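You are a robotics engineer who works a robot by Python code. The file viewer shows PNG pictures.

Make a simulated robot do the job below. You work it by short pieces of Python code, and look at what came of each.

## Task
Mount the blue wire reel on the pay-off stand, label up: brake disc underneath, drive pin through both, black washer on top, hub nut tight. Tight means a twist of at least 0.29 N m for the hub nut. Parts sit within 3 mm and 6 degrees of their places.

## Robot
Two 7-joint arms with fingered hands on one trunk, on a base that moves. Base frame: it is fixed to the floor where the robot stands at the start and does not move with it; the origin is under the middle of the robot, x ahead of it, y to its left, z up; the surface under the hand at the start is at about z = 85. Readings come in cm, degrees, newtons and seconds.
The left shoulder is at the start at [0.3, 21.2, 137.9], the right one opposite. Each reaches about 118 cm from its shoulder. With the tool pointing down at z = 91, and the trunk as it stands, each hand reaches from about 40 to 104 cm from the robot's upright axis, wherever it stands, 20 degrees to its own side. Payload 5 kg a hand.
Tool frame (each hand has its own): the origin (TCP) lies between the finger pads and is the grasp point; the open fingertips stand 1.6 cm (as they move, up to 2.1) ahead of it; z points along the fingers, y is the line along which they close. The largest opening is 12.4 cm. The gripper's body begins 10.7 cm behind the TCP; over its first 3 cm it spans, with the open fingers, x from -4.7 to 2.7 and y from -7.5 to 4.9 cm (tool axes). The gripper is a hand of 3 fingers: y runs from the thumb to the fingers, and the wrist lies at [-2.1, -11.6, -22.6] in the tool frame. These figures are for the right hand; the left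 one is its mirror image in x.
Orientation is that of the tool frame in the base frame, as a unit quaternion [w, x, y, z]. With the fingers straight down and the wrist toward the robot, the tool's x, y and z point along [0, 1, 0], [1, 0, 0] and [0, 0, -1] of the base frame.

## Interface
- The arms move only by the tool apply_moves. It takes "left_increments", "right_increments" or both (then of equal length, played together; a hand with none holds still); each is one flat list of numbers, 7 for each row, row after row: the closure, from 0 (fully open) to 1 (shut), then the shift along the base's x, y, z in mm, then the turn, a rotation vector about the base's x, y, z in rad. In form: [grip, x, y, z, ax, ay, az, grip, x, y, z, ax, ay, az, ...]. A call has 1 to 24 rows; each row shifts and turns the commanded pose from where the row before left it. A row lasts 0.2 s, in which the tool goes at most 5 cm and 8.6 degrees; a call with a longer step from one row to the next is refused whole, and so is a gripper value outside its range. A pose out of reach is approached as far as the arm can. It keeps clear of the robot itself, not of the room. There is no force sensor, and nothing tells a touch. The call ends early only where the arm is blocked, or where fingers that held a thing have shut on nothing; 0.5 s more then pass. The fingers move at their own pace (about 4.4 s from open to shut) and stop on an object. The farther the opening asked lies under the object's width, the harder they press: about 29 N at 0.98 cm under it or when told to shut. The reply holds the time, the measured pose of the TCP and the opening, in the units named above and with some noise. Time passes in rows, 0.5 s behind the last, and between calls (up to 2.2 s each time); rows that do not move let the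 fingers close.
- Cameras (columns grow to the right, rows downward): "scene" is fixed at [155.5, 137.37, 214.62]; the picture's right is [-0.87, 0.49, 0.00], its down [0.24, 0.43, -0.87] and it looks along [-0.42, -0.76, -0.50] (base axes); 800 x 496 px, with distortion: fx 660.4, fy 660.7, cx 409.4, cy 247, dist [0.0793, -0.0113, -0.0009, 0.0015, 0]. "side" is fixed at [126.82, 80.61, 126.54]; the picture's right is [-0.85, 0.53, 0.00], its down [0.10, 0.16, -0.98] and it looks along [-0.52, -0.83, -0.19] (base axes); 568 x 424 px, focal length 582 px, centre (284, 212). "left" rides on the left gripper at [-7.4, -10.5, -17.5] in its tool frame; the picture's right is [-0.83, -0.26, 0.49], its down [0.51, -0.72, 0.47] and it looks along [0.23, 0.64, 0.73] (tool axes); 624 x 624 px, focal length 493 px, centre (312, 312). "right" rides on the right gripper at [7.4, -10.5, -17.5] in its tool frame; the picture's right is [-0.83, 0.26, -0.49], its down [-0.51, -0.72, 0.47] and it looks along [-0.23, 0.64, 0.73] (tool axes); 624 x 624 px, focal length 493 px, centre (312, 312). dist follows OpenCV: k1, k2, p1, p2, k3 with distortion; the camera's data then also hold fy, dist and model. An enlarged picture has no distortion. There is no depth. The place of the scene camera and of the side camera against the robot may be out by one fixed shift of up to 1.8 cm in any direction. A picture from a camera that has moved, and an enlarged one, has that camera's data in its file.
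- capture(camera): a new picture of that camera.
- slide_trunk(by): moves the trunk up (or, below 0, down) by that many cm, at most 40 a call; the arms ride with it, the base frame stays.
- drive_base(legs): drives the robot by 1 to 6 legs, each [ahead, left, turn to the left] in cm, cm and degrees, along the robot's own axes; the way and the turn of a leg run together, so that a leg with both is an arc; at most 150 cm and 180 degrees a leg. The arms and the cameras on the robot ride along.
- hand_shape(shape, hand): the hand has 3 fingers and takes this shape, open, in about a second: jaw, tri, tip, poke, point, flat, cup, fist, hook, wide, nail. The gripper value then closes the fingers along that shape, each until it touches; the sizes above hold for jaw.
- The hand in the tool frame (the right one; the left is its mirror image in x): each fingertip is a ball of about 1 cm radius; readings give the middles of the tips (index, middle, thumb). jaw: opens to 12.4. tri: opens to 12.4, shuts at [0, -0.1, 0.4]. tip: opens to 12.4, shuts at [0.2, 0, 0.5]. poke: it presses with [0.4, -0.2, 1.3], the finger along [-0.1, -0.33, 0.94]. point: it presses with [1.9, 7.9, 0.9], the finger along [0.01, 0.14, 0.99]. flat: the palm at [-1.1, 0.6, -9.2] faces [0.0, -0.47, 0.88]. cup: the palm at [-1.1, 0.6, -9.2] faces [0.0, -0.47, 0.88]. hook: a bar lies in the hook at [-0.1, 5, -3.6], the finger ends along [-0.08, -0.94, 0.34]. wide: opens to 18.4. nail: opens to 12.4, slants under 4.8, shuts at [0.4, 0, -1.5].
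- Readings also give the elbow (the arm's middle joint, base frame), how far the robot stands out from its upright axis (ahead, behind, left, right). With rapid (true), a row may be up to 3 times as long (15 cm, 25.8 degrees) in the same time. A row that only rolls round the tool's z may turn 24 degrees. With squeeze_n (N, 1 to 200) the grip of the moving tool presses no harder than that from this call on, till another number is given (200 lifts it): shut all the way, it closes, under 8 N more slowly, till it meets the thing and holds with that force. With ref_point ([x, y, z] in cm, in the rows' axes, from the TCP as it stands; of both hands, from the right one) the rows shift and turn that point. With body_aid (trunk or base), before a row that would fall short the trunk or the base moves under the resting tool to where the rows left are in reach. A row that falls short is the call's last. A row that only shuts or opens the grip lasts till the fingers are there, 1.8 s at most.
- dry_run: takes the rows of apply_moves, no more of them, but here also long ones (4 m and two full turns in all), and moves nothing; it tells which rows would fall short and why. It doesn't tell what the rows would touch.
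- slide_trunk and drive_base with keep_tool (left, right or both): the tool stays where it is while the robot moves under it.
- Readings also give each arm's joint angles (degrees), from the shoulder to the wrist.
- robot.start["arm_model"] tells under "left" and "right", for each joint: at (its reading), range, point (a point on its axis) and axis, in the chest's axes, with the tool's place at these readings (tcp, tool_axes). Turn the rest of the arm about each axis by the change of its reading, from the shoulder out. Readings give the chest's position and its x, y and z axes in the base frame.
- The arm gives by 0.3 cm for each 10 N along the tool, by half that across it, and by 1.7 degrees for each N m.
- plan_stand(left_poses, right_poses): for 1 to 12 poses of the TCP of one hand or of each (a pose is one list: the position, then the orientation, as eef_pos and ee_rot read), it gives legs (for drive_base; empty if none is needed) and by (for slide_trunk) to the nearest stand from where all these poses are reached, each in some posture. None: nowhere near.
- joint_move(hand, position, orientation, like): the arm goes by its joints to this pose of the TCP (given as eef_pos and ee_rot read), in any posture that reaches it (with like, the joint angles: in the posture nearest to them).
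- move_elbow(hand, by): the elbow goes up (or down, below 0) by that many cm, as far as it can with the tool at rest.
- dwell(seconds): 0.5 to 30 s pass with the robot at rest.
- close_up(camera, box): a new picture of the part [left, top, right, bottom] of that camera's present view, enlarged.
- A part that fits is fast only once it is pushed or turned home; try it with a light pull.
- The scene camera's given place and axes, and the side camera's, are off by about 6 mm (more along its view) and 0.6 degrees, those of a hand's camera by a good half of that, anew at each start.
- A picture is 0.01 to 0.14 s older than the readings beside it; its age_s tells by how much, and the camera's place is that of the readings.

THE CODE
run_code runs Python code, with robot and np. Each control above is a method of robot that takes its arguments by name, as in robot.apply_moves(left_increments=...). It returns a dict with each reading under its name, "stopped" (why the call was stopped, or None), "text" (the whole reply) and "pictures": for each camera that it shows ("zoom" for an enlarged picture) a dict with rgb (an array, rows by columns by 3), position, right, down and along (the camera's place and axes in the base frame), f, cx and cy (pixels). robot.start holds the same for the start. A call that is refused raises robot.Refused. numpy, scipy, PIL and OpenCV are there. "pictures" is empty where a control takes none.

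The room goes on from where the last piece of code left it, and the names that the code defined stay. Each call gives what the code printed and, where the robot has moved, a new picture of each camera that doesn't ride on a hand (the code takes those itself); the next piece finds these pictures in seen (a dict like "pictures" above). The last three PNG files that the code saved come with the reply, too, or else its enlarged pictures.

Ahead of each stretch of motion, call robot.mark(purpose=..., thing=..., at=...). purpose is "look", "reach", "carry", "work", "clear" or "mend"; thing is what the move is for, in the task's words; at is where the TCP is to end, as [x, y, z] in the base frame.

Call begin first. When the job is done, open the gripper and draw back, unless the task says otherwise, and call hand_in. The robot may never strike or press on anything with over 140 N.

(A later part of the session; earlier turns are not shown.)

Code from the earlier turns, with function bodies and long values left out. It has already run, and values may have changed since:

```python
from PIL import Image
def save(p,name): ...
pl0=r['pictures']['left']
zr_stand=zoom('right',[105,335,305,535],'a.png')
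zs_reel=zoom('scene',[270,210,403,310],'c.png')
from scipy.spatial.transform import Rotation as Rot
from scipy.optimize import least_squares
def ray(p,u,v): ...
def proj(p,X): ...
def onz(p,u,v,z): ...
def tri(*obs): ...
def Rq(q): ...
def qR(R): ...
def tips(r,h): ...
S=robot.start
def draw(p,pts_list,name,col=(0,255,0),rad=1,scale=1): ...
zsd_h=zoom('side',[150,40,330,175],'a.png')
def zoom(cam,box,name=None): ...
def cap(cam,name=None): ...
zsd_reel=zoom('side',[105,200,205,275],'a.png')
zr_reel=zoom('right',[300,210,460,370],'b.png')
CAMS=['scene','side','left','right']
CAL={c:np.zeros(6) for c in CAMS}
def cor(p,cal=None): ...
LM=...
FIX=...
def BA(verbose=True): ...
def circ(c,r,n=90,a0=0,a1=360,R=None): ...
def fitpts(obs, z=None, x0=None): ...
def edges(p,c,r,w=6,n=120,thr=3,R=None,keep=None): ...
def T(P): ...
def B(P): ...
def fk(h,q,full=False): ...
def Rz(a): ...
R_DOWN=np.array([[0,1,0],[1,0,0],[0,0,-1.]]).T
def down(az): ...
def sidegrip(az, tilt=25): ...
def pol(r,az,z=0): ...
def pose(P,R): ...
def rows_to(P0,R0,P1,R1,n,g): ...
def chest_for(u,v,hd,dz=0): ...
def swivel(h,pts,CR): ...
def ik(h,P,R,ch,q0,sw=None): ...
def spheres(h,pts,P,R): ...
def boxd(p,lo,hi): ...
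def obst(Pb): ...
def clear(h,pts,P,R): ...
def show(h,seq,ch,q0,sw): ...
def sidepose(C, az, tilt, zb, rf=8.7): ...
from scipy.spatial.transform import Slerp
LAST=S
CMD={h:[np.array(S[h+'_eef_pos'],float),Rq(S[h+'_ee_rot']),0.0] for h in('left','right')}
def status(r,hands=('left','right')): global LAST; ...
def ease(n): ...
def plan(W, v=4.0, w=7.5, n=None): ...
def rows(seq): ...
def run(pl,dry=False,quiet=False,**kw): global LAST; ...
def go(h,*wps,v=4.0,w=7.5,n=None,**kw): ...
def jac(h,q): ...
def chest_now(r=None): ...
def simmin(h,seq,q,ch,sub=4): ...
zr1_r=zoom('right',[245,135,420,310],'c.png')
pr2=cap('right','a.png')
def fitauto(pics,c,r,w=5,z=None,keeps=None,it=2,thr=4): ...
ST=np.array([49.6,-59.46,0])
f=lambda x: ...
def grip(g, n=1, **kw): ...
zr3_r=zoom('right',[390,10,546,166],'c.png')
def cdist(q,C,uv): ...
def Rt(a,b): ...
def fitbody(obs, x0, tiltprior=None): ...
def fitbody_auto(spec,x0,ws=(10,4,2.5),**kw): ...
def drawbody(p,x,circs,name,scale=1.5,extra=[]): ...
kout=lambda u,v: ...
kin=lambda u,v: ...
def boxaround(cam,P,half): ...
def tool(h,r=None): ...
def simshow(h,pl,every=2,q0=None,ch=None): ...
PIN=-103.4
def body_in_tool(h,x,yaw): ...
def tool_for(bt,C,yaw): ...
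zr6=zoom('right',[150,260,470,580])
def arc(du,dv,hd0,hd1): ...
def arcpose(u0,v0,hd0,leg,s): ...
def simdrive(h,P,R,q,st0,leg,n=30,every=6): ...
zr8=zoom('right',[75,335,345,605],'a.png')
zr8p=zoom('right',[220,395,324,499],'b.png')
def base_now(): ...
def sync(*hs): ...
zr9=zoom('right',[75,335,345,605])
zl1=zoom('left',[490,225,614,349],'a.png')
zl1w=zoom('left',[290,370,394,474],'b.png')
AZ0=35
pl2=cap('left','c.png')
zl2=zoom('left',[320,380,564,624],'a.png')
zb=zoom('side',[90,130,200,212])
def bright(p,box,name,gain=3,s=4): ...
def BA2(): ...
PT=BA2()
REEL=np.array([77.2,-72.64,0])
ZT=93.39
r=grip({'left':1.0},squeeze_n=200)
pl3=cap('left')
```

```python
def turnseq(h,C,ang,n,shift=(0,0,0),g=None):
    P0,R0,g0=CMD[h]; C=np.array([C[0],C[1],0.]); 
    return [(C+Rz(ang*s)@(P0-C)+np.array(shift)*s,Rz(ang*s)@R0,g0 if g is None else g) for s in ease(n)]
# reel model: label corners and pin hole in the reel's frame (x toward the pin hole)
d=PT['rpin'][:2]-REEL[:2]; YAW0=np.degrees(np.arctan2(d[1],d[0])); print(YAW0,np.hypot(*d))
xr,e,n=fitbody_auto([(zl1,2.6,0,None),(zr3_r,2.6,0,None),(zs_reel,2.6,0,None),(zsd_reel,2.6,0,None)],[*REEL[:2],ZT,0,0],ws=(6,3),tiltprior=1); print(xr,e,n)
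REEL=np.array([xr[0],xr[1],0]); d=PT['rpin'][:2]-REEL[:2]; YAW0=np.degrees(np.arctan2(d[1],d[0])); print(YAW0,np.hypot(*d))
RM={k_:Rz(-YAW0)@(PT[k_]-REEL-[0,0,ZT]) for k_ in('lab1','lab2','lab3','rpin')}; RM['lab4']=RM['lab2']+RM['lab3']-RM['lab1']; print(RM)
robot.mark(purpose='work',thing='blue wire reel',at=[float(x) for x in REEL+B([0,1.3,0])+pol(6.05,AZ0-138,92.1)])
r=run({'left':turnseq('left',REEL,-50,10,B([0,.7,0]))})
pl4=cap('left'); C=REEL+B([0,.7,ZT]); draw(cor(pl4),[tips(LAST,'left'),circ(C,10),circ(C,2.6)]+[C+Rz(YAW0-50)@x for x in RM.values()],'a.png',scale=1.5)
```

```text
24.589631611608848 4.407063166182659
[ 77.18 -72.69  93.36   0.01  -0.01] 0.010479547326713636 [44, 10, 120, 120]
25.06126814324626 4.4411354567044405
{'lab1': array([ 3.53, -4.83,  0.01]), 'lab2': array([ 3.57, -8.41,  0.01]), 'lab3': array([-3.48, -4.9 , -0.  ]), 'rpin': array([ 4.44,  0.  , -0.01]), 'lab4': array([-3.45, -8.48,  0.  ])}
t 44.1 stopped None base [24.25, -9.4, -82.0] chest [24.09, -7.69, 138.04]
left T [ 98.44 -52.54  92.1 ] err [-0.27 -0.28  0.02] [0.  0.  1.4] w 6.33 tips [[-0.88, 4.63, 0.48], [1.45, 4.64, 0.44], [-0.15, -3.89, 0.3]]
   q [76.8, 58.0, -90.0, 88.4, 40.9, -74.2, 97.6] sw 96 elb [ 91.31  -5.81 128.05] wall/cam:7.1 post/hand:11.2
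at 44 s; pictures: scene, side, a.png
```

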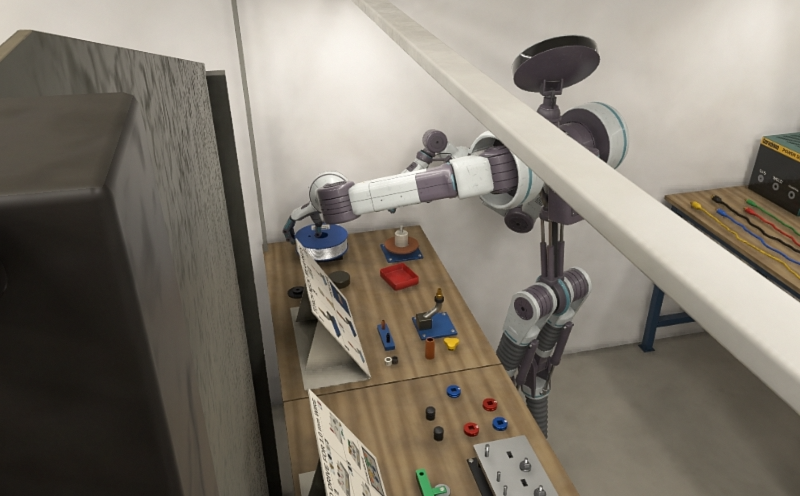

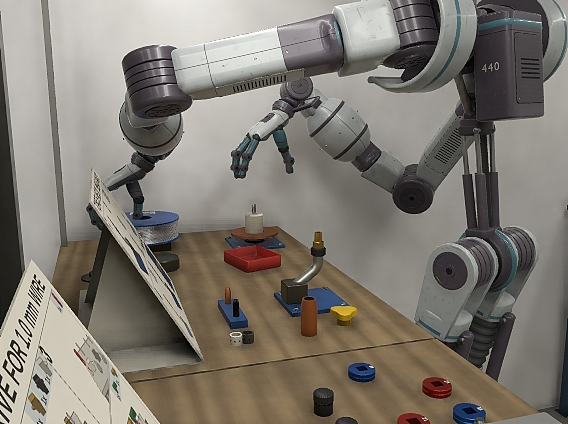

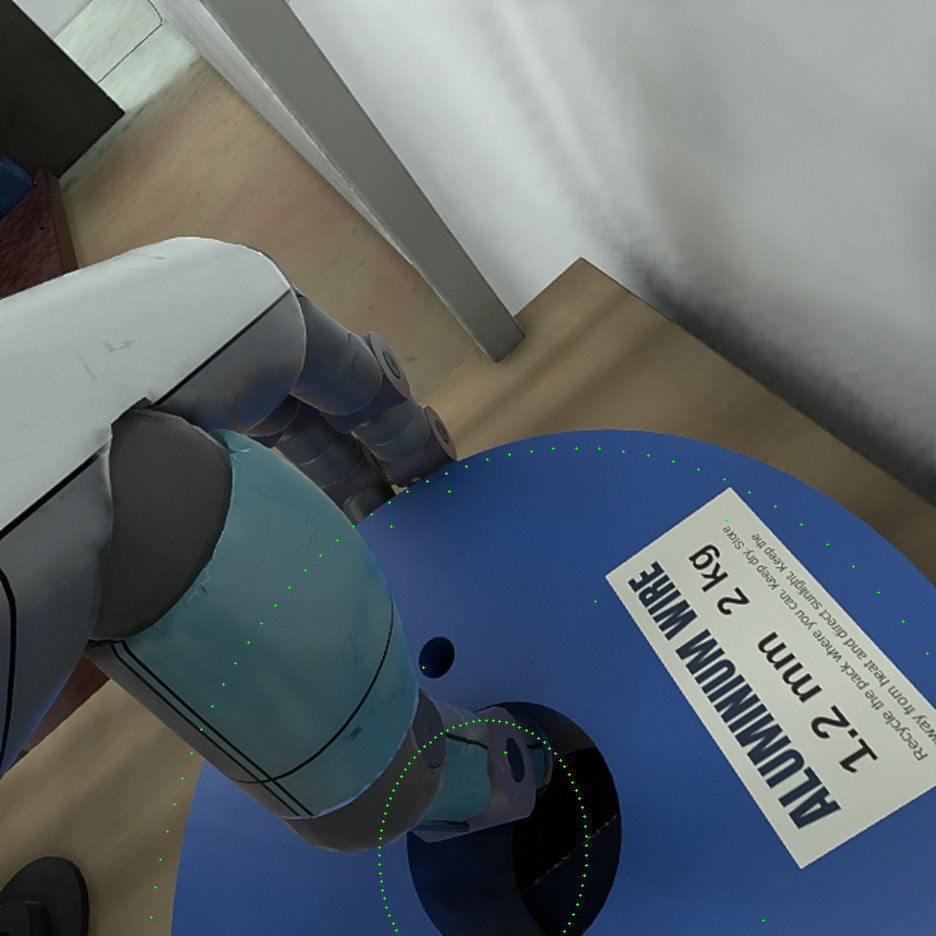

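```python
def fitreel(pts,circs=[],x0=None,flat=False):
    def res(x):
        R=Rt(x[3],x[4])@Rz(x[5]); out=[]
        for p,n,u,v in pts:
            q=cor(p); X=x[:3]+R@RM[n]; out+=list((proj(q,X)[0]-[u,v])/p['f']*np.linalg.norm(X-q['position']))
        for p,r,dz,uv in circs:
            q=cor(p); C=proj(q,circ(x[:3]+R[:,2]*dz,r,720,R=R)); out+=list(cdist(q,C,uv)/p['f']*np.linalg.norm(x[:3]-q['position'])*min(1,np.sqrt(6/len(uv))))
        if flat: out+=[x[3],x[4],x[2]-flat]
        return np.array(out)
    def jc(x):
        f0=res(x); return np.stack([(res(x+np.eye(6)[i]*1e-3)-f0)/1e-3 for i in range(6)],1)
    s=least_squares(res,np.array(x0,float),jac=jc); return s.x,np.sqrt(np.mean(s.fun**2))
RM['c']=np.zeros(3)
x,e=fitreel([(pl4,'lab1',606/1.5,577/1.5),(pl4,'lab2',730/1.5,487.5/1.5),(pl4,'lab3',802/1.5,868/1.5),(pl4,'rpin',436.5/1.5,657.5/1.5)],x0=[*C,0,0,YAW0-50],flat=ZT); print(x,e,T(x[:3]-REEL))
ang=(PIN-8)-x[5]; sh=REEL+B([0,1.2,0])-[x[0],x[1],0]; print(ang,sh)
pl={'left':turnseq('left',x,ang,15,sh)}; simshow('left',pl,3)
r=run(pl)
pl5=cap('left','a.png'); zs9=zoom('scene',[270,200,403,283],'b.png')
```

```text
[ 77.06 -72.75  93.39   0.     0.   -20.56] 0.006549110988837286 [-0.1  -0.09 93.39]
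-90.83797187875142 [0.42 1.23 0.  ]
2 [ 98. -53.  92.] [ 77.  60. -91.  89.  41. -63.  84.] sw 97 [ 92.  -4. 129.] wall/cam:9.8 post/hand:10.9
5 [ 97. -55.  92.] [ 78.  62. -92.  88.  47. -49.  64.] sw 98 [ 92.  -3. 129.] wall/hand:8.0 poster/fore:10.1
8 [ 95. -56.  92.] [ 80.  62. -95.  86.  61. -37.  36.] sw 100 [ 92.  -3. 130.] wall/hand:6.5 poster/fore:9.4
11 [ 93. -56.  92.] [ 81.  61. -95.  82.  86. -33.  -2.] sw 100 [ 92.  -4. 130.] wall/hand:5.9 poster/fore:8.9
14 [ 92. -56.  92.] [ 78.  60. -91.  79. 102. -37. -29.] sw 98 [ 92.  -4. 129.] wall/hand:6.1 poster/fore:8.6
t 47.5 stopped None base [24.26, -9.39, -81.9] chest [24.11, -7.66, 138.02]
left T [ 91.8  -56.2   92.08] err [-0.12 -0.02  0.  ] [-0.36 -0.02  0.7 ] w 6.38 tips [[-0.92, 4.48, 0.48], [1.59, 4.76, 0.55], [0.07, -4.01, 0.29]]
   q [78.5, 60.3, -91.9, 79.7, 100.9, -36.1, -27.3] sw 99 elb [ 92.22  -4.12 129.53] wall/hand:6.1 poster/fore:8.6
at 47 s; pictures: scene, side, a.png, b.png
```

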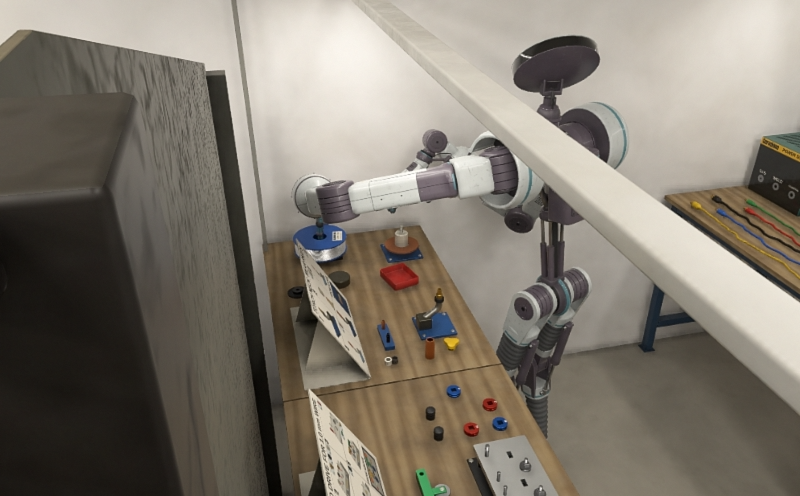

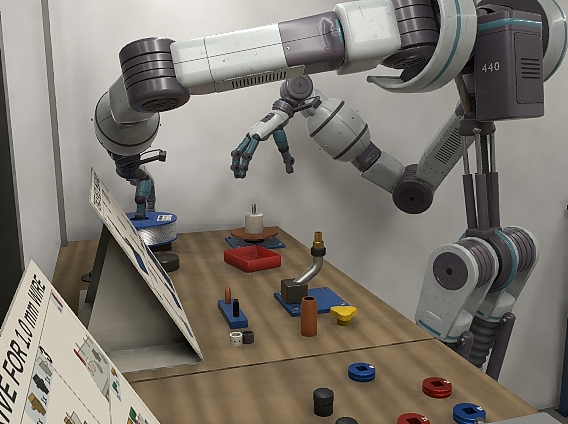

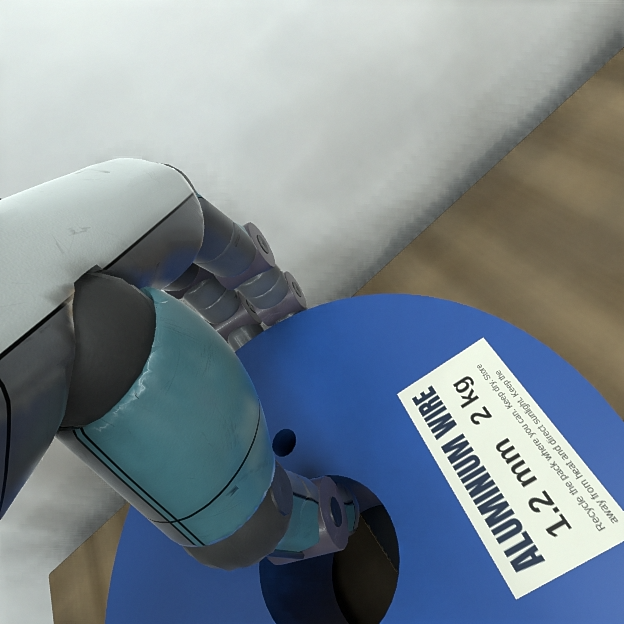

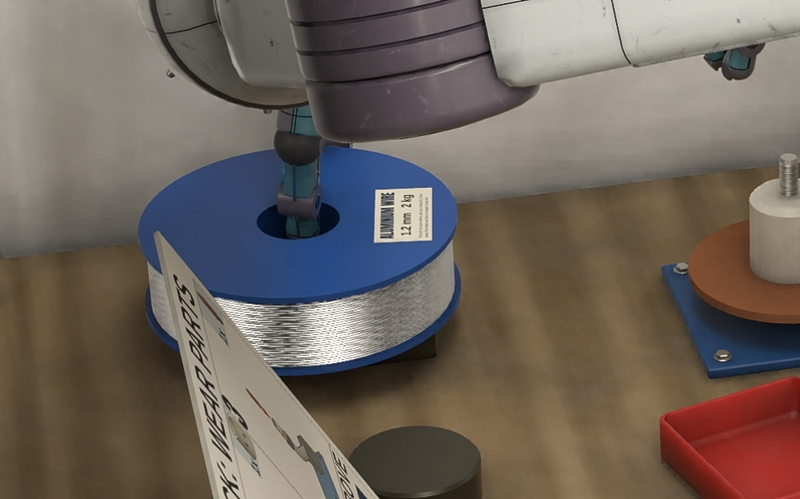

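```python
XR,e=fitreel([(pl5,'lab1',397,395),(pl5,'lab2',483.5,337.5),(pl5,'lab3',517,599.5),(pl5,'rpin',284.5,443),(zs9,'lab1',374.5,190),(zs9,'lab2',432,187.5),(zs9,'lab3',374,243),(zs9,'lab4',432.5,240)],x0=[*C,0,0,-111],flat=ZT); print(XR,e,T(XR[:3]-REEL))
def in_tool_x(p,u,v,x):
    Rc=np.array([[-0.83,-0.26,0.49],[0.51,-0.72,0.47],[0.23,0.64,0.73]]).T
    q=dict(p); q['position']=np.array([-7.4,-10.5,-17.5]); q['right'],q['down'],q['along']=Rc.T
    o,d=ray(cor(q),u,v); return o+d*(x-o[0])/d[0]
for p,a,b,t in[(pl3,(442/1.5,431/1.5),(389/1.5,360/1.5),4.63),(pl2,(432/1.5,409/1.5),(387/1.5,356/1.5),5.72),(pl0,(289,273),(262,246),7.2)]:
    print(t,in_tool_x(p,*a,-2.1),in_tool_x(p,*b,-2.2))
# side view at the start: middle finger of the left hand, plane y=-14.5+1.2
for uv in[(164,459),(166,321)]:
    o,d=ray(cor(zsd_h),uv[0]/2,uv[1]/2); X=o+d*(-13.3-o[1])/d[1]; print(R_DOWN.T@(X-S['left_eef_pos']))
print('table z',tri((cor(zs_reel),430,246),(cor(zr_reel),44,392),(cor(zr1_r),117,520),(cor(pr2),370.5,352.5)))
```

```text
[  78.02  -72.02   93.44    0.      0.01 -114.36] 0.02889820481580284 [ 0.65  0.86 93.44]
4.63 [-2.1   5.42 -1.29] [-2.2   6.34 -4.04]
5.72 [-2.1   6.27 -1.52] [-2.2   6.48 -4.1 ]
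7.2 [-2.1   6.34 -1.39] [-2.2   6.01 -3.95]
[ 2.83  8.05 -1.51]
[ 2.83  7.84 -5.09]
table z (array([ 71.95, -65.24,  85.21]), array([0.04, 0.08, 0.07, 0.06]))
at 47 s; pictures: none, as the robot has not moved
```

```python
def gw(w): return float((12.37-w)/12.7)
def side(h,C,az,tilt,rf,zf,w):
    R=sidegrip(az,tilt); F=np.array([C[0],C[1],0])+pol(rf,az,zf)
    return F-R@np.array([.25 if h=='left' else -.25,w/2+.98,0.47]),R,gw(w)
ch=chest_now()
RW2=side('right',XR,190,36,13,99,9.0)
q1=show('right',[('w2',*RW2[:2])],ch,[50,-5,-50,80,45,-90,155],30)[0]; q0=np.array(LAST['right_joint angles'])
def jpose(h,q,ch): p,r=fk(h,q); U,_,Vt=np.linalg.svd(ch[1]@r); return ch[1]@p+ch[0],U@Vt
RWs=[(*jpose('right',q0+(q1-q0)*s,ch),gw(9)) for s in(.1,.4,.7)]+[RW2]
def lowest(h,P,R,w):
    m=1 if h=='left' else -1
    pts=np.array([[1.6*m,w/2+1,.5],[-.9*m,w/2+1,.5],[0,-w/2-1,.3],[1.6*m,w/2+2.1,-1.4],[-.9*m,w/2+2.1,-1.4],[1.6*m,w/2+2.5,-5],[-.9*m,w/2+2.5,-5]])@R.T+P
    return pts
P0,R0,_=CMD['left']
LW2=side('left',XR,10,45,12,96.5,9.4)
sl=Slerp([0,1],Rot.from_matrix([R0,LW2[1]]))
LWs=[(P0+[0,0,4.5],R0,.23)]+[((P0+[0,0,6])*(1-s)+(LW2[0]+[0,0,.5])*s,sl(s).as_matrix(),.23) for s in(.33,.66)]+[LW2]
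pl=plan({'left':LWs,'right':RWs},v=4,w=8.2); print(len(pl['left'])-1)
for h in pl:
    Q=simshow(h,pl,3)
    for i in range(0,len(pl[h]),3):
        pts=lowest(h,*pl[h][i][:2],9.4); print('   low',i,round(pts[:,2].min(),1),'stud',np.linalg.norm(pts-PT['stud'],axis=1).min().round(1))
```

```text
r w2     err 0.0 q [ 58 -11 -48  73  39 -99 160] sw 30 elb [ 32 -42 111] wall/cam:2.9 table/hand:20.8
25
2 [ 92. -56.  96.] [ 82.  62. -91.  82. 101. -40. -27.] sw 97 [ 92.  -3. 131.] wall/hand:6.1 poster/fore:10.4
5 [ 93. -56.  98.] [ 85.  62. -94.  82.  95. -43.  -6.] sw 98 [ 93.  -3. 132.] wall/hand:5.8 poster/fore:11.8
8 [ 94. -54.  99.] [ 88.  62. -96.  81.  92. -48.  12.] sw 98 [ 93.  -3. 133.] wall/hand:6.7 post/hand:12.3
11 [ 96. -53. 100.] [ 90.  62. -97.  79.  91. -54.  28.] sw 99 [ 93.  -4. 134.] wall/hand:7.8 post/hand:9.4
14 [ 97. -52. 100.] [ 91.  61. -98.  76.  92. -60.  42.] sw 99 [ 93.  -4. 135.] post/hand:7.1 wall/hand:9.3
17 [ 99. -51. 100.] [ 92.  61. -99.  73.  94. -66.  55.] sw 100 [ 93.  -5. 135.] post/hand:6.0 wall/cam:9.4
20 [100. -50. 101.] [ 92.  60. -99.  68.  98. -72.  68.] sw 100 [ 92.  -5. 135.] post/hand:6.6 wall/cam:8.4
23 [101. -49. 101.] [  92.   59. -100.   64.  102.  -77.   79.] sw 101 [ 92.  -6. 135.] post/cam:3.7 wall/cam:8.3
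24 [102. -49. 101.] [  92.   59. -100.   64.  102.  -78.   80.] sw 101 [ 92.  -6. 135.] post/cam:3.1 wall/cam:8.4
   low 0 91.6 stud 31.5
   low 3 95.9 stud 31.2
   low 6 97.0 stud 30.5
   low 9 97.1 stud 30.8
   low 12 97.0 stud 31.0
   low 15 96.8 stud 31.6
   low 18 96.6 stud 32.6
   low 21 96.4 stud 34.0
   low 24 96.5 stud 35.7
2 [ 61. -44. 105.] [  39.   -1.  -34.  108.   44. -103.  -10.] sw 17 [ 20. -36.  99.] wall/wrist:11.2 table/fore:24.3
5 [ 65. -43. 105.] [  39.   -7.  -31.  103.   37. -106.    9.] sw 11 [ 24. -34.  99.] wall/wrist:10.6 table/elbow:21.5
8 [ 69. -43. 106.] [  39.  -13.  -28.   98.   30. -109.   28.] sw 4 [ 28. -32. 100.] wall/wrist:10.0 table/elbow:18.4
11 [ 72. -44. 106.] [  38.  -19.  -25.   94.   22. -110.   47.] sw -2 [ 32. -29. 101.] wall/wrist:9.8 table/elbow:16.2
14 [ 76. -45. 106.] [  39.  -25.  -21.   88.   13. -110.   66.] sw -8 [ 36. -27. 103.] wall/wrist:9.5 table/elbow:15.0
17 [ 79. -47. 105.] [  39.  -30.  -17.   84.    4. -110.   85.] sw -15 [ 39. -25. 105.] wall/wrist:9.3 table/elbow:15.0
20 [ 82. -50. 105.] [  40.  -35.  -13.   80.   -5. -109.  104.] sw -20 [ 41. -23. 107.] wall/cam:5.9 table/elbow:15.7
23 [ 83. -52. 104.] [  42.  -39.   -8.   74.  -13. -107.  123.] sw -25 [ 44. -22. 110.] wall/cam:3.2 table/elbow:17.4
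24 [ 83. -53. 104.] [  42.  -39.   -8.   73.  -13. -107.  126.] sw -26 [ 44. -22. 110.] wall/cam:2.9 table/elbow:17.6
   low 0 104.7 stud 8.6
   low 3 104.0 stud 8.8
   low 6 103.3 stud 9.9
   low 9 102.7 stud 11.4
   low 12 101.7 stud 12.8
   low 15 100.9 stud 14.6
   low 18 100.3 stud 15.3
   low 21 99.6 stud 14.8
   low 24 98.9 stud 14.7
at 47 s; pictures: none, as the robot has not moved
```

```python
pl=plan({'left':LWs,'right':RWs},v=4,w=8.5); print(len(pl['left'])-1)
run(pl,dry=True)
```

```text
24
24 rows: every row is in reach
left fingertips at the last pose, as now bent (base frame): [[89.0, -74.1, 97.3], [89.3, -71.6, 97.2], [83.2, -72.7, 103.4]]
right fingertips at the last pose, as now bent (base frame): [[63.3, -72.0, 97.3], [63.5, -69.7, 97.2], [72.4, -71.8, 110.1]]
at 47 s; pictures: scene, side
```

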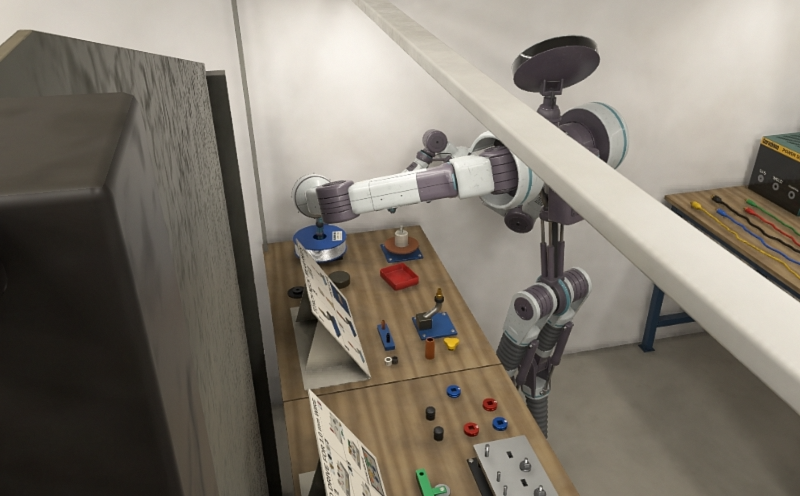

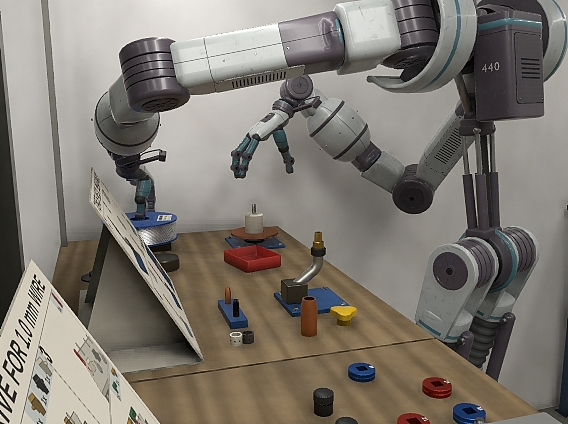

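```python
def handsph(h,P,R,w):
    m=1 if h=='right' else -1
    L=[(P+R@[-2.1*m,-11.6,-22.6],5.6),(P+R@[7.7*m,-11.4,-18.5],2.6),(P+R@[-2.1*m,-7.5,-17.5],4.2),(P+R@[-1*m,-3,-14],3.8),(P+R@[-.5*m,1.5,-11],3.2),(P+R@[.5*m,-4.5,-8],2.5)]
    return L+[(p,1.3) for p in lowest(h,P,R,w)]
dmin=min(np.linalg.norm(a-b)-ra-rb for l,r_ in zip(pl['left'],pl['right']) for a,ra in handsph('left',*l[:2],9.4) for b,rb in handsph('right',*r_[:2],12))
print(dmin)
if dmin>3:
    robot.mark(purpose='clear',thing='blue wire reel',at=[float(x) for x in LWs[0][0]])
    grip({'left':.23},quiet=True)
    robot.mark(purpose='reach',thing='blue wire reel',at=[float(x) for x in side('right',XR,190,30,8.6,86.7,7.7)[0]])
    robot.hand_shape(shape='jaw',hand='right')
    r=run(pl)
    pl6=cap('left','a.png'); pr10=cap('right','b.png'); zsd10=zoom('side',[90,130,290,280],'c.png')
```

```text
8.264477905031711
t 56.2 stopped None base [24.26, -9.39, -81.9] chest [24.16, -7.57, 138.0]
left T [101.54 -49.46 100.94] err [-0.12 -0.12  0.09] [-0.23  0.12 -0.08] w 9.72 tips [[-0.78, 5.75, 0.52], [1.6, 5.81, 0.52], [0.04, -5.95, 0.5]]
   q [92.5, 59.0, -100.7, 63.6, 102.8, -77.3, 80.2] sw 101 elb [ 92.63  -6.16 135.09] post/cam:3.2 wall/cam:8.3
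right T [ 83.47 -52.73 103.57] err [-0.01 -0.2  -0.14] [-0.02 -0.33  0.2 ] w 9.07 tips [[0.91, 5.51, 0.48], [-1.6, 5.47, 0.53], [-0.05, -5.55, 0.41]]
   q [73.9, -2.0, -72.5, 73.3, 65.2, -82.5, 171.2] sw 62 elb [ 27.62 -50.21 120.31] wall/cam:2.6 table/hand:20.6
at 56 s; pictures: scene, side, a.png, b.png, c.png
```

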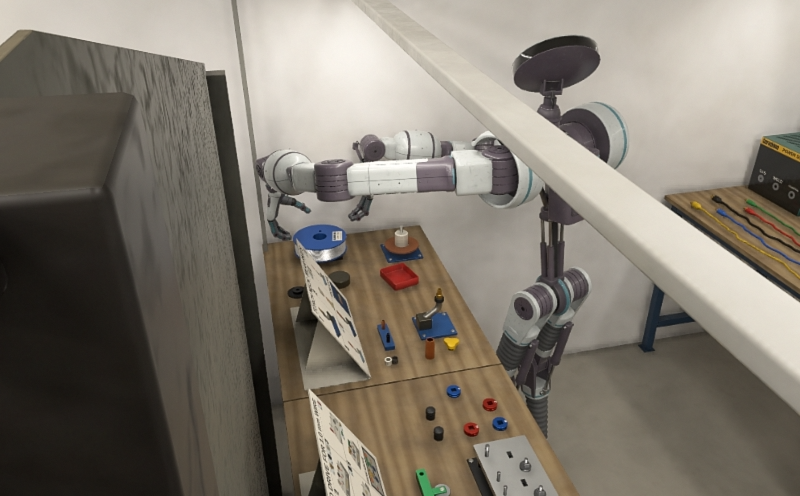

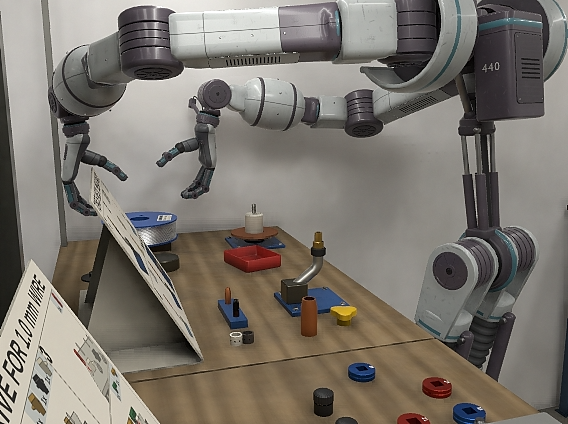

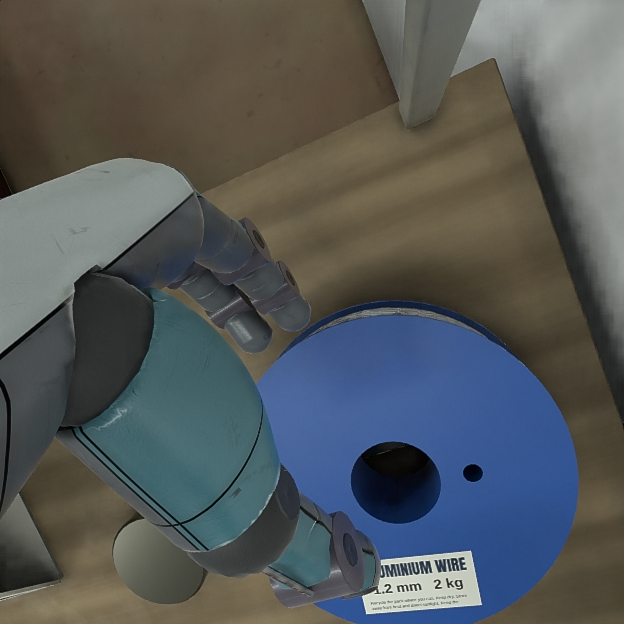

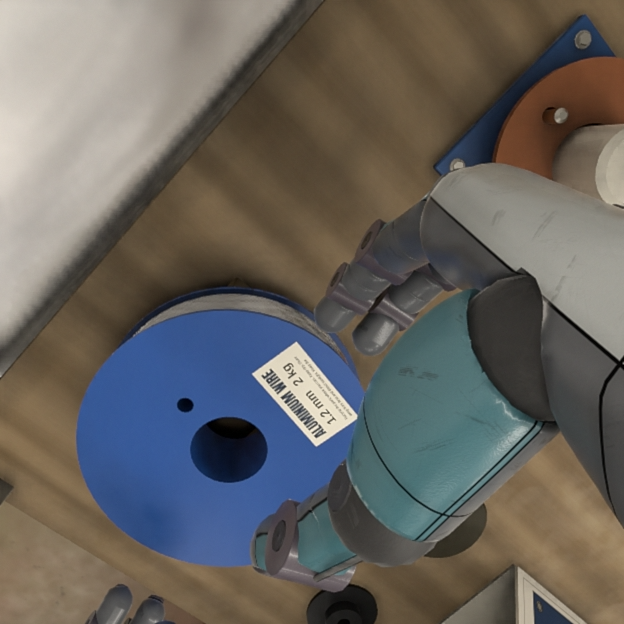

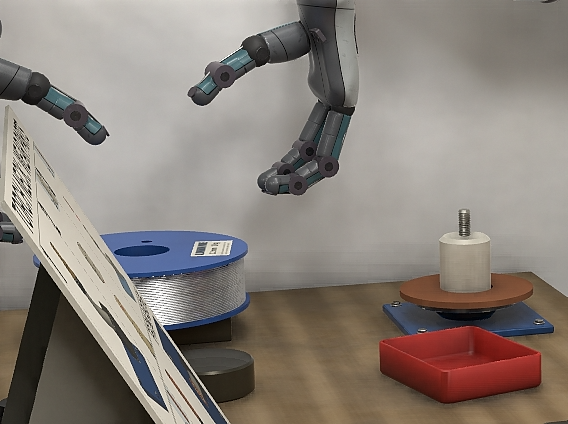

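```python
zl6=zoom('left',[340,430,534,624],'a.png'); zr10=zoom('right',[165,320,365,520],'b.png'); zr10p=zoom('right',[500,10,624,134],'c.png')
for uv in[(401,121),(408,128),(432,119)]: print('post',T(onz(cor(pl6),*uv,85.2)))
print('cam',T(pl6['position']),T(pr10['position']))
W={'left':[side('left',XR,10,42,11.7,89,9.4),side('left',XR,10,39,11.2,86.72,8.6),side('left',XR,10,33,8.6,86.68,7.9)],
   'right':[side('right',XR,190,36,12,89,9),side('right',XR,190,35,11.3,86.7,8.2),side('right',XR,190,31,8.6,86.68,7.7)]}
W2={'left':[side('left',XR,12,33,8.6,96,7),side('left',ST,20,33,8.6,97,7),side('left',ST,20,33,8.6,87.6,7)],
    'right':[side('right',XR,192,31,8.6,96,7),side('right',ST,200,31,8.6,97,7),side('right',ST,200,31,8.6,87.6,7)]}
pl=plan({h:W[h]+W2[h] for h in W},v=3.5)
for h in pl: simshow(h,pl,2)
run(pl,dry=True)
```

```text
post [113.57 -58.88  85.2 ]
post [112.96 -59.14  85.2 ]
post [112.84 -60.78  85.2 ]
cam [107.66 -55.82 120.74] [ 76.82 -61.37 122.29]
1 [102. -49.  98.] [  90.   58. -101.   62.  104.  -76.   79.] sw 102 [ 92.  -7. 134.] post/cam:2.9 wall/cam:8.4
3 [102. -49.  93.] [  85.   56. -100.   56.  108.  -73.   74.] sw 105 [ 91.  -8. 131.] post/cam:2.2 poster/fore:8.5
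5 [100. -50.  92.] [ 82.  54. -97.  51. 115. -76.  69.] sw 104 [ 91.  -9. 129.] post/cam:1.6 poster/fore:6.9
7 [100. -49. 100.] [ 88.  58. -97.  58. 114. -80.  75.] sw 101 [ 92.  -7. 133.] post/cam:1.8 cab/fore:7.2
9 [ 96. -49. 100.] [ 89.  62. -97.  68. 113. -77.  82.] sw 100 [ 93.  -4. 134.] post/cam:4.9 cab/fore:7.7
11 [ 88. -47. 101.] [ 90.  67. -99.  85. 109. -72.  96.] sw 100 [ 93.   1. 135.] poster/fore:10.7 cab/fore:11.3
13 [ 78. -45. 101.] [  90.   70. -100.  101.  104.  -66.  111.] sw 99 [ 94.   3. 135.] poster/fore:13.2 cab/elbow:14.5
15 [ 71. -44. 101.] [  90.   70. -101.  112.   99.  -63.  123.] sw 99 [ 94.   3. 135.] cab/elbow:14.5 poster/fore:16.1
17 [ 69. -43. 100.] [  90.   70. -101.  114.   97.  -61.  127.] sw 99 [ 93.   3. 135.] cab/elbow:14.5 tray/hand:15.0
19 [ 69. -43.  93.] [  85.   68. -104.  110.   94.  -55.  125.] sw 102 [ 93.   2. 132.] tray/hand:9.0 table/hand:9.7
20 [ 69. -43.  92.] [  83.   67. -105.  109.   93.  -54.  125.] sw 103 [ 93.   1. 132.] tray/hand:7.8 table/hand:8.1
1 [ 84. -52. 100.] [ 72.  -3. -74.  71.  64. -80. 170.] sw 62 [ 28. -50. 119.] wall/cam:2.9 table/hand:17.0
3 [ 84. -52.  93.] [ 69.  -4. -76.  66.  62. -75. 168.] sw 62 [ 29. -48. 116.] wall/cam:3.0 table/hand:10.2
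5 [ 87. -52.  92.] [ 67.  -6. -75.  63.  61. -69. 165.] sw 60 [ 30. -46. 115.] wall/cam:3.1 table/hand:8.2
7 [ 87. -52. 100.] [ 71.  -5. -73.  67.  64. -75. 166.] sw 60 [ 29. -49. 118.] wall/cam:2.7 table/hand:16.2
9 [ 83. -52. 100.] [ 70.  -0. -73.  75.  65. -77. 167.] sw 61 [ 26. -50. 118.] wall/cam:2.8 table/hand:16.7
11 [ 75. -51. 101.] [ 68.  10. -72.  90.  65. -79. 169.] sw 62 [ 18. -52. 116.] wall/cam:3.8 table/hand:17.0
13 [ 65. -49. 101.] [ 66.  21. -72. 104.  67. -80. 170.] sw 64 [  8. -53. 115.] wall/cam:4.9 table/hand:17.2
15 [ 58. -48. 101.] [ 64.  29. -71. 113.  68. -80. 169.] sw 66 [  1. -53. 115.] wall/cam:5.7 table/hand:17.3
17 [ 57. -48. 100.] [ 63.  31. -71. 114.  68. -80. 167.] sw 66 [ -0. -53. 115.] wall/cam:5.9 table/hand:16.7
19 [ 57. -48.  93.] [ 58.  31. -74. 110.  64. -75. 164.] sw 67 [ -1. -51. 112.] wall/cam:5.9 table/hand:9.8
20 [ 57. -48.  92.] [ 58.  31. -74. 109.  63. -74. 163.] sw 67 [ -1. -51. 112.] wall/cam:5.9 table/hand:8.3
21 rows: every row is in reach
left fingertips at the last pose, as now bent (base frame): [[58.8, -59.7, 86.5], [58.7, -57.3, 86.4], [52.5, -59.5, 96.3]]
right fingertips at the last pose, as now bent (base frame): [[40.7, -61.5, 86.6], [40.5, -59.0, 86.6], [46.2, -60.0, 96.2]]
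at 56 s; pictures: scene, side, a.png, b.png, c.png
```

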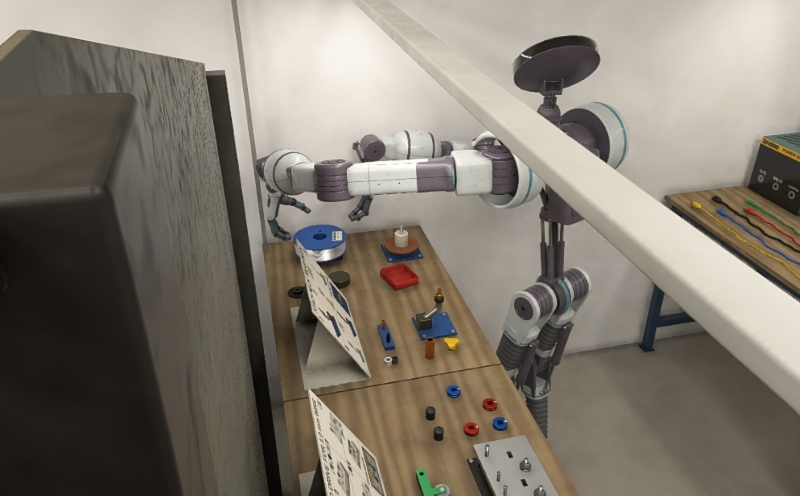

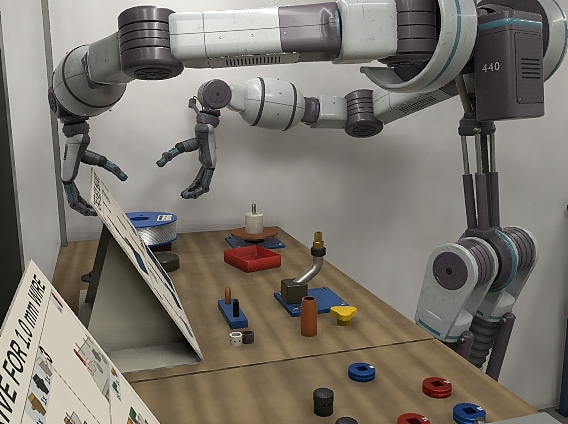

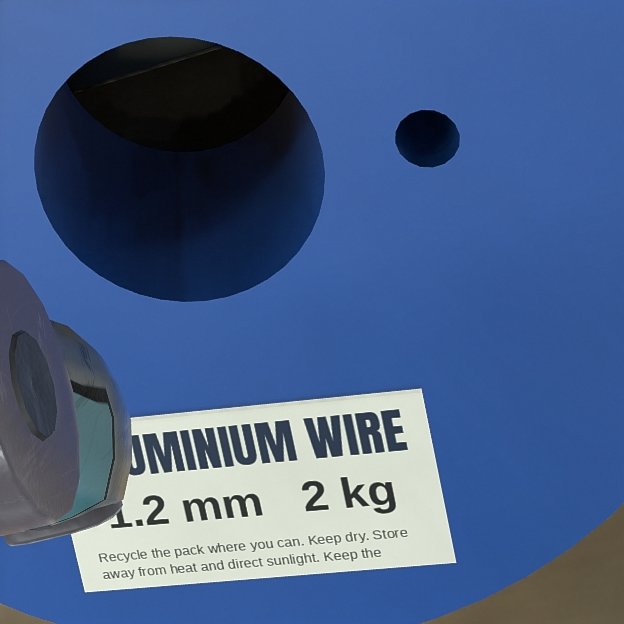

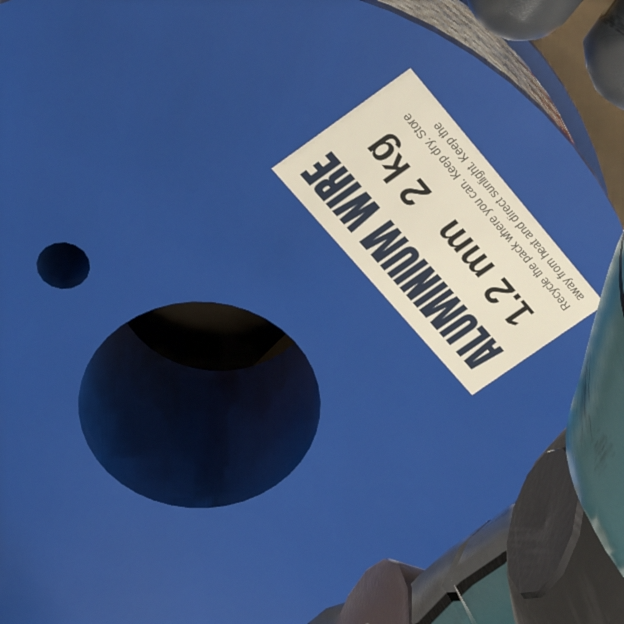

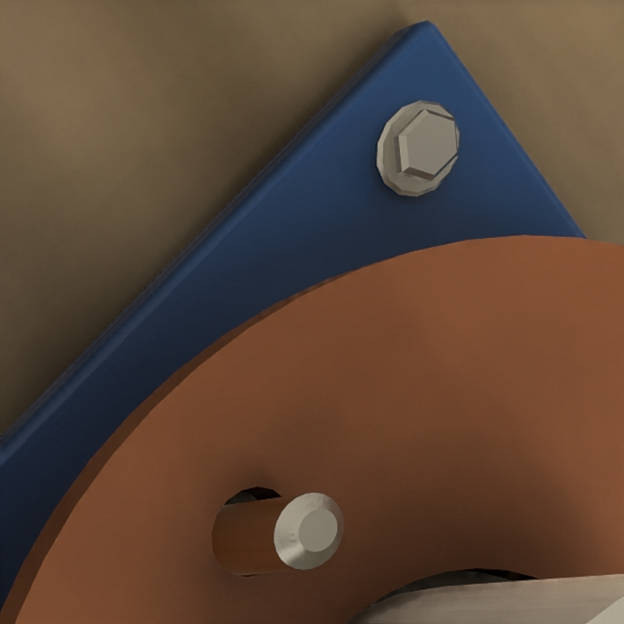

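```python
LM['pin'].append((zr10p,318,530.5)); LM['b4'].append((zr10p,432.5,143.5))
LM['n1']=[(zl6,421.5,389),(zr10,271.5,168.5),(zs9,374.5,190)]; LM['n2']=[(zl6,456,562.5),(zr10,410.5,68.5),(zs9,432,187.5)]; LM['n4']=[(zl6,85,592),(zs9,432.5,240)]; LM['np']=[(zl6,427.5,138.7),(zr10,63.3,265.5)]
PT=BA2()
ZT=float(np.mean([PT[k_][2] for k_ in('lab1','lab2','lab3','n1','n2','np')])); ST=np.array([*PT['stud'][:2],0])
d=PT['pin']-ST; PIN=np.degrees(np.arctan2(d[1],d[0])); print('pin',np.hypot(*d[:2]),PIN,ZT)
XR,e=fitreel([(zl6,'lab1',421.5,389),(zl6,'lab2',456,562.5),(zl6,'lab4',85,592),(zl6,'rpin',427.5,138.7),(zr10,'lab1',271.5,168.5),(zr10,'lab2',410.5,68.5),(zr10,'lab3',472.5,395),(zr10,'rpin',63.3,265.5)],x0=XR,flat=ZT); print(XR,e)
print(fitbody_auto([(zl6,2.6,0,None),(zr10,2.6,0,None)],XR[:5],ws=(8,3),tiltprior=1))
ZB=ZT-5.5
print('thickness check',fitpts([(zl6,[(90,115),(185,152),(270,117)])],z=ZB,x0=[*XR[:2],2.6]),fitpts([(zr10,[(140,334),(220,370.5),(255,365)])],z=ZB,x0=[*XR[:2],2.6]))
AL,AR=12,191
W={'left':[side('left',XR,AL,42,11.7,89,9.4),side('left',XR,AL,39,11.3,ZB-1.18,8.6)],
   'right':[side('right',XR,AR,36,12,89,9),side('right',XR,AR,35,11.3,ZB-1.15,8.2)]}
r=run(plan(W,v=2.5))
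for h in W: print(h,T(tips(r,h)-[*XR[:2],0]))
zsd11=zoom('side',[140,205,235,276]); draw(cor(zsd11),[tips(r,'right'),circ([*XR[:2],ZB],10)],'a.png',scale=2,rad=2)
zs11=zoom('scene',[255,205,388,288]); draw(cor(zs11),[tips(r,'right'),tips(r,'left'),circ([*XR[:2],ZB],10)],'b.png',scale=1.5)
```

```text
stud [ 49.59 -59.43  96.46] [0.03 0.02 0.08 0.   0.01 0.01 0.01]
b1 [ 56.68 -55.25  86.2 ] [0.   0.   0.01 0.01 0.01 0.   0.01]
b2 [ 45.42 -52.37  86.21] [0.01 0.02 0.04 0.01 0.01 0.01]
b3 [ 53.78 -66.49  86.2 ] [0.01 0.01 0.04 0.  ]
b4 [ 42.52 -63.59  86.21] [0.01 0.06 0.01 0.01 0.01]
dpin [ 76.11 -48.14  88.46] [0.   0.01 0.01 0.01 0.02]
tip [ 79.14 -16.94  89.67] [0.01 0.   0.01 0.01]
tip2 [ 80.89 -10.17  89.66] [0.   0.04 0.02]
nozzle [72.36  0.79 91.48] [0. 0.]
reelc [ 77.22 -72.61  93.39] [0.   0.01]
whole [ 95.05 -51.82  86.47] [0.01 0.03 0.01 0.01]
rpin [ 81.2  -70.8   93.37] [0.03 0.01 0.01 0.01 0.02 0.02]
lab1 [ 82.43 -75.56  93.39] [0.   0.03 0.03 0.   0.02 0.04]
lab2 [ 83.97 -78.79  93.4 ] [0.02 0.04 0.09 0.02 0.   0.02]
lab3 [ 76.1  -78.6   93.38] [0.01 0.06 0.   0.02 0.01 0.  ]
pin [ 48.51 -63.75  90.26] [0.01 0.02 0.01 0.  ]
n1 [ 72.14 -73.4   93.39] [0.01 0.01 0.04]
n2 [ 68.84 -71.93  93.39] [0.   0.01 0.01]
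n4 [ 71.67 -65.5   93.38] [0.01 0.03]
np [ 76.14 -76.21  93.33] [0.01 0.01]
fix side [-0.1   0.02]
fix side [ 0.1  -0.04]
fix side [0.01 0.01]
fix side [-0.05 -0.05]
fix scene [-0.07  0.05]
fix scene [ 0.06 -0.01]
fix side [0.03 0.07]
{'scene': array([ 0.17,  0.72,  1.11,  0.31, -0.08, -0.09]), 'side': array([-0.34,  0.6 ,  1.02, -0.41,  0.19,  0.34]), 'left': array([ 0.22,  0.02,  0.11, -0.01, -0.03, -0.16]), 'right': array([-0.19, -0.07, -0.3 , -0.15, -0.11,  0.02])}
sd [0.04 0.04 0.05] [0.05 0.05 0.07]
pin 4.450119389292535 -104.09776602533188 93.37954149965674
[  77.97  -72.16   93.37    0.      0.   -114.51] 0.012167713384121417
(array([ 77.93, -72.12,  93.33,   0.74,   0.01]), np.float64(0.010465837792145617), [116, 120])
thickness check (array([ 78.01, -72.14,   2.64]), np.float64(3.0147496407452027e-09)) (array([ 78.02, -72.03,   2.45]), np.float64(2.1315953951278365e-11))
t 58.8 stopped None base [24.26, -9.39, -81.9] chest [24.16, -7.57, 137.99]
left T [101.61 -49.38  91.05] err [-0.03 -0.2  -0.05] [-0.1  -0.04 -0.17] w 8.71 tips [[-0.82, 5.29, 0.54], [1.55, 5.26, 0.52], [0.01, -5.41, 0.42]]
   q [82.0, 54.7, -97.9, 53.1, 109.6, -72.5, 73.2] sw 105 elb [ 91.1   -8.68 129.53] post/cam:1.7 poster/fore:6.7
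right T [ 84.95 -52.59  90.88] err [ 0.13 -0.03 -0.28] [-0.24 -0.08 -0.11] w 8.36 tips [[0.74, 5.07, 0.48], [-1.58, 5.1, 0.49], [0.01, -5.16, 0.41]]
   q [73.0, -3.8, -85.8, 63.4, 69.9, -66.8, 167.7] sw 73 elb [ 29.02 -49.09 119.25] wall/cam:2.7 table/hand:7.7
left [[11.25  1.07 86.6 ]
 [10.76  3.39 86.63]
 [ 4.57  0.54 94.99]]
right [[-10.74  -3.14  86.45]
 [-11.19  -0.86  86.41]
 [ -5.2   -1.29  94.88]]
at 59 s; pictures: scene, side, a.png, b.png
```

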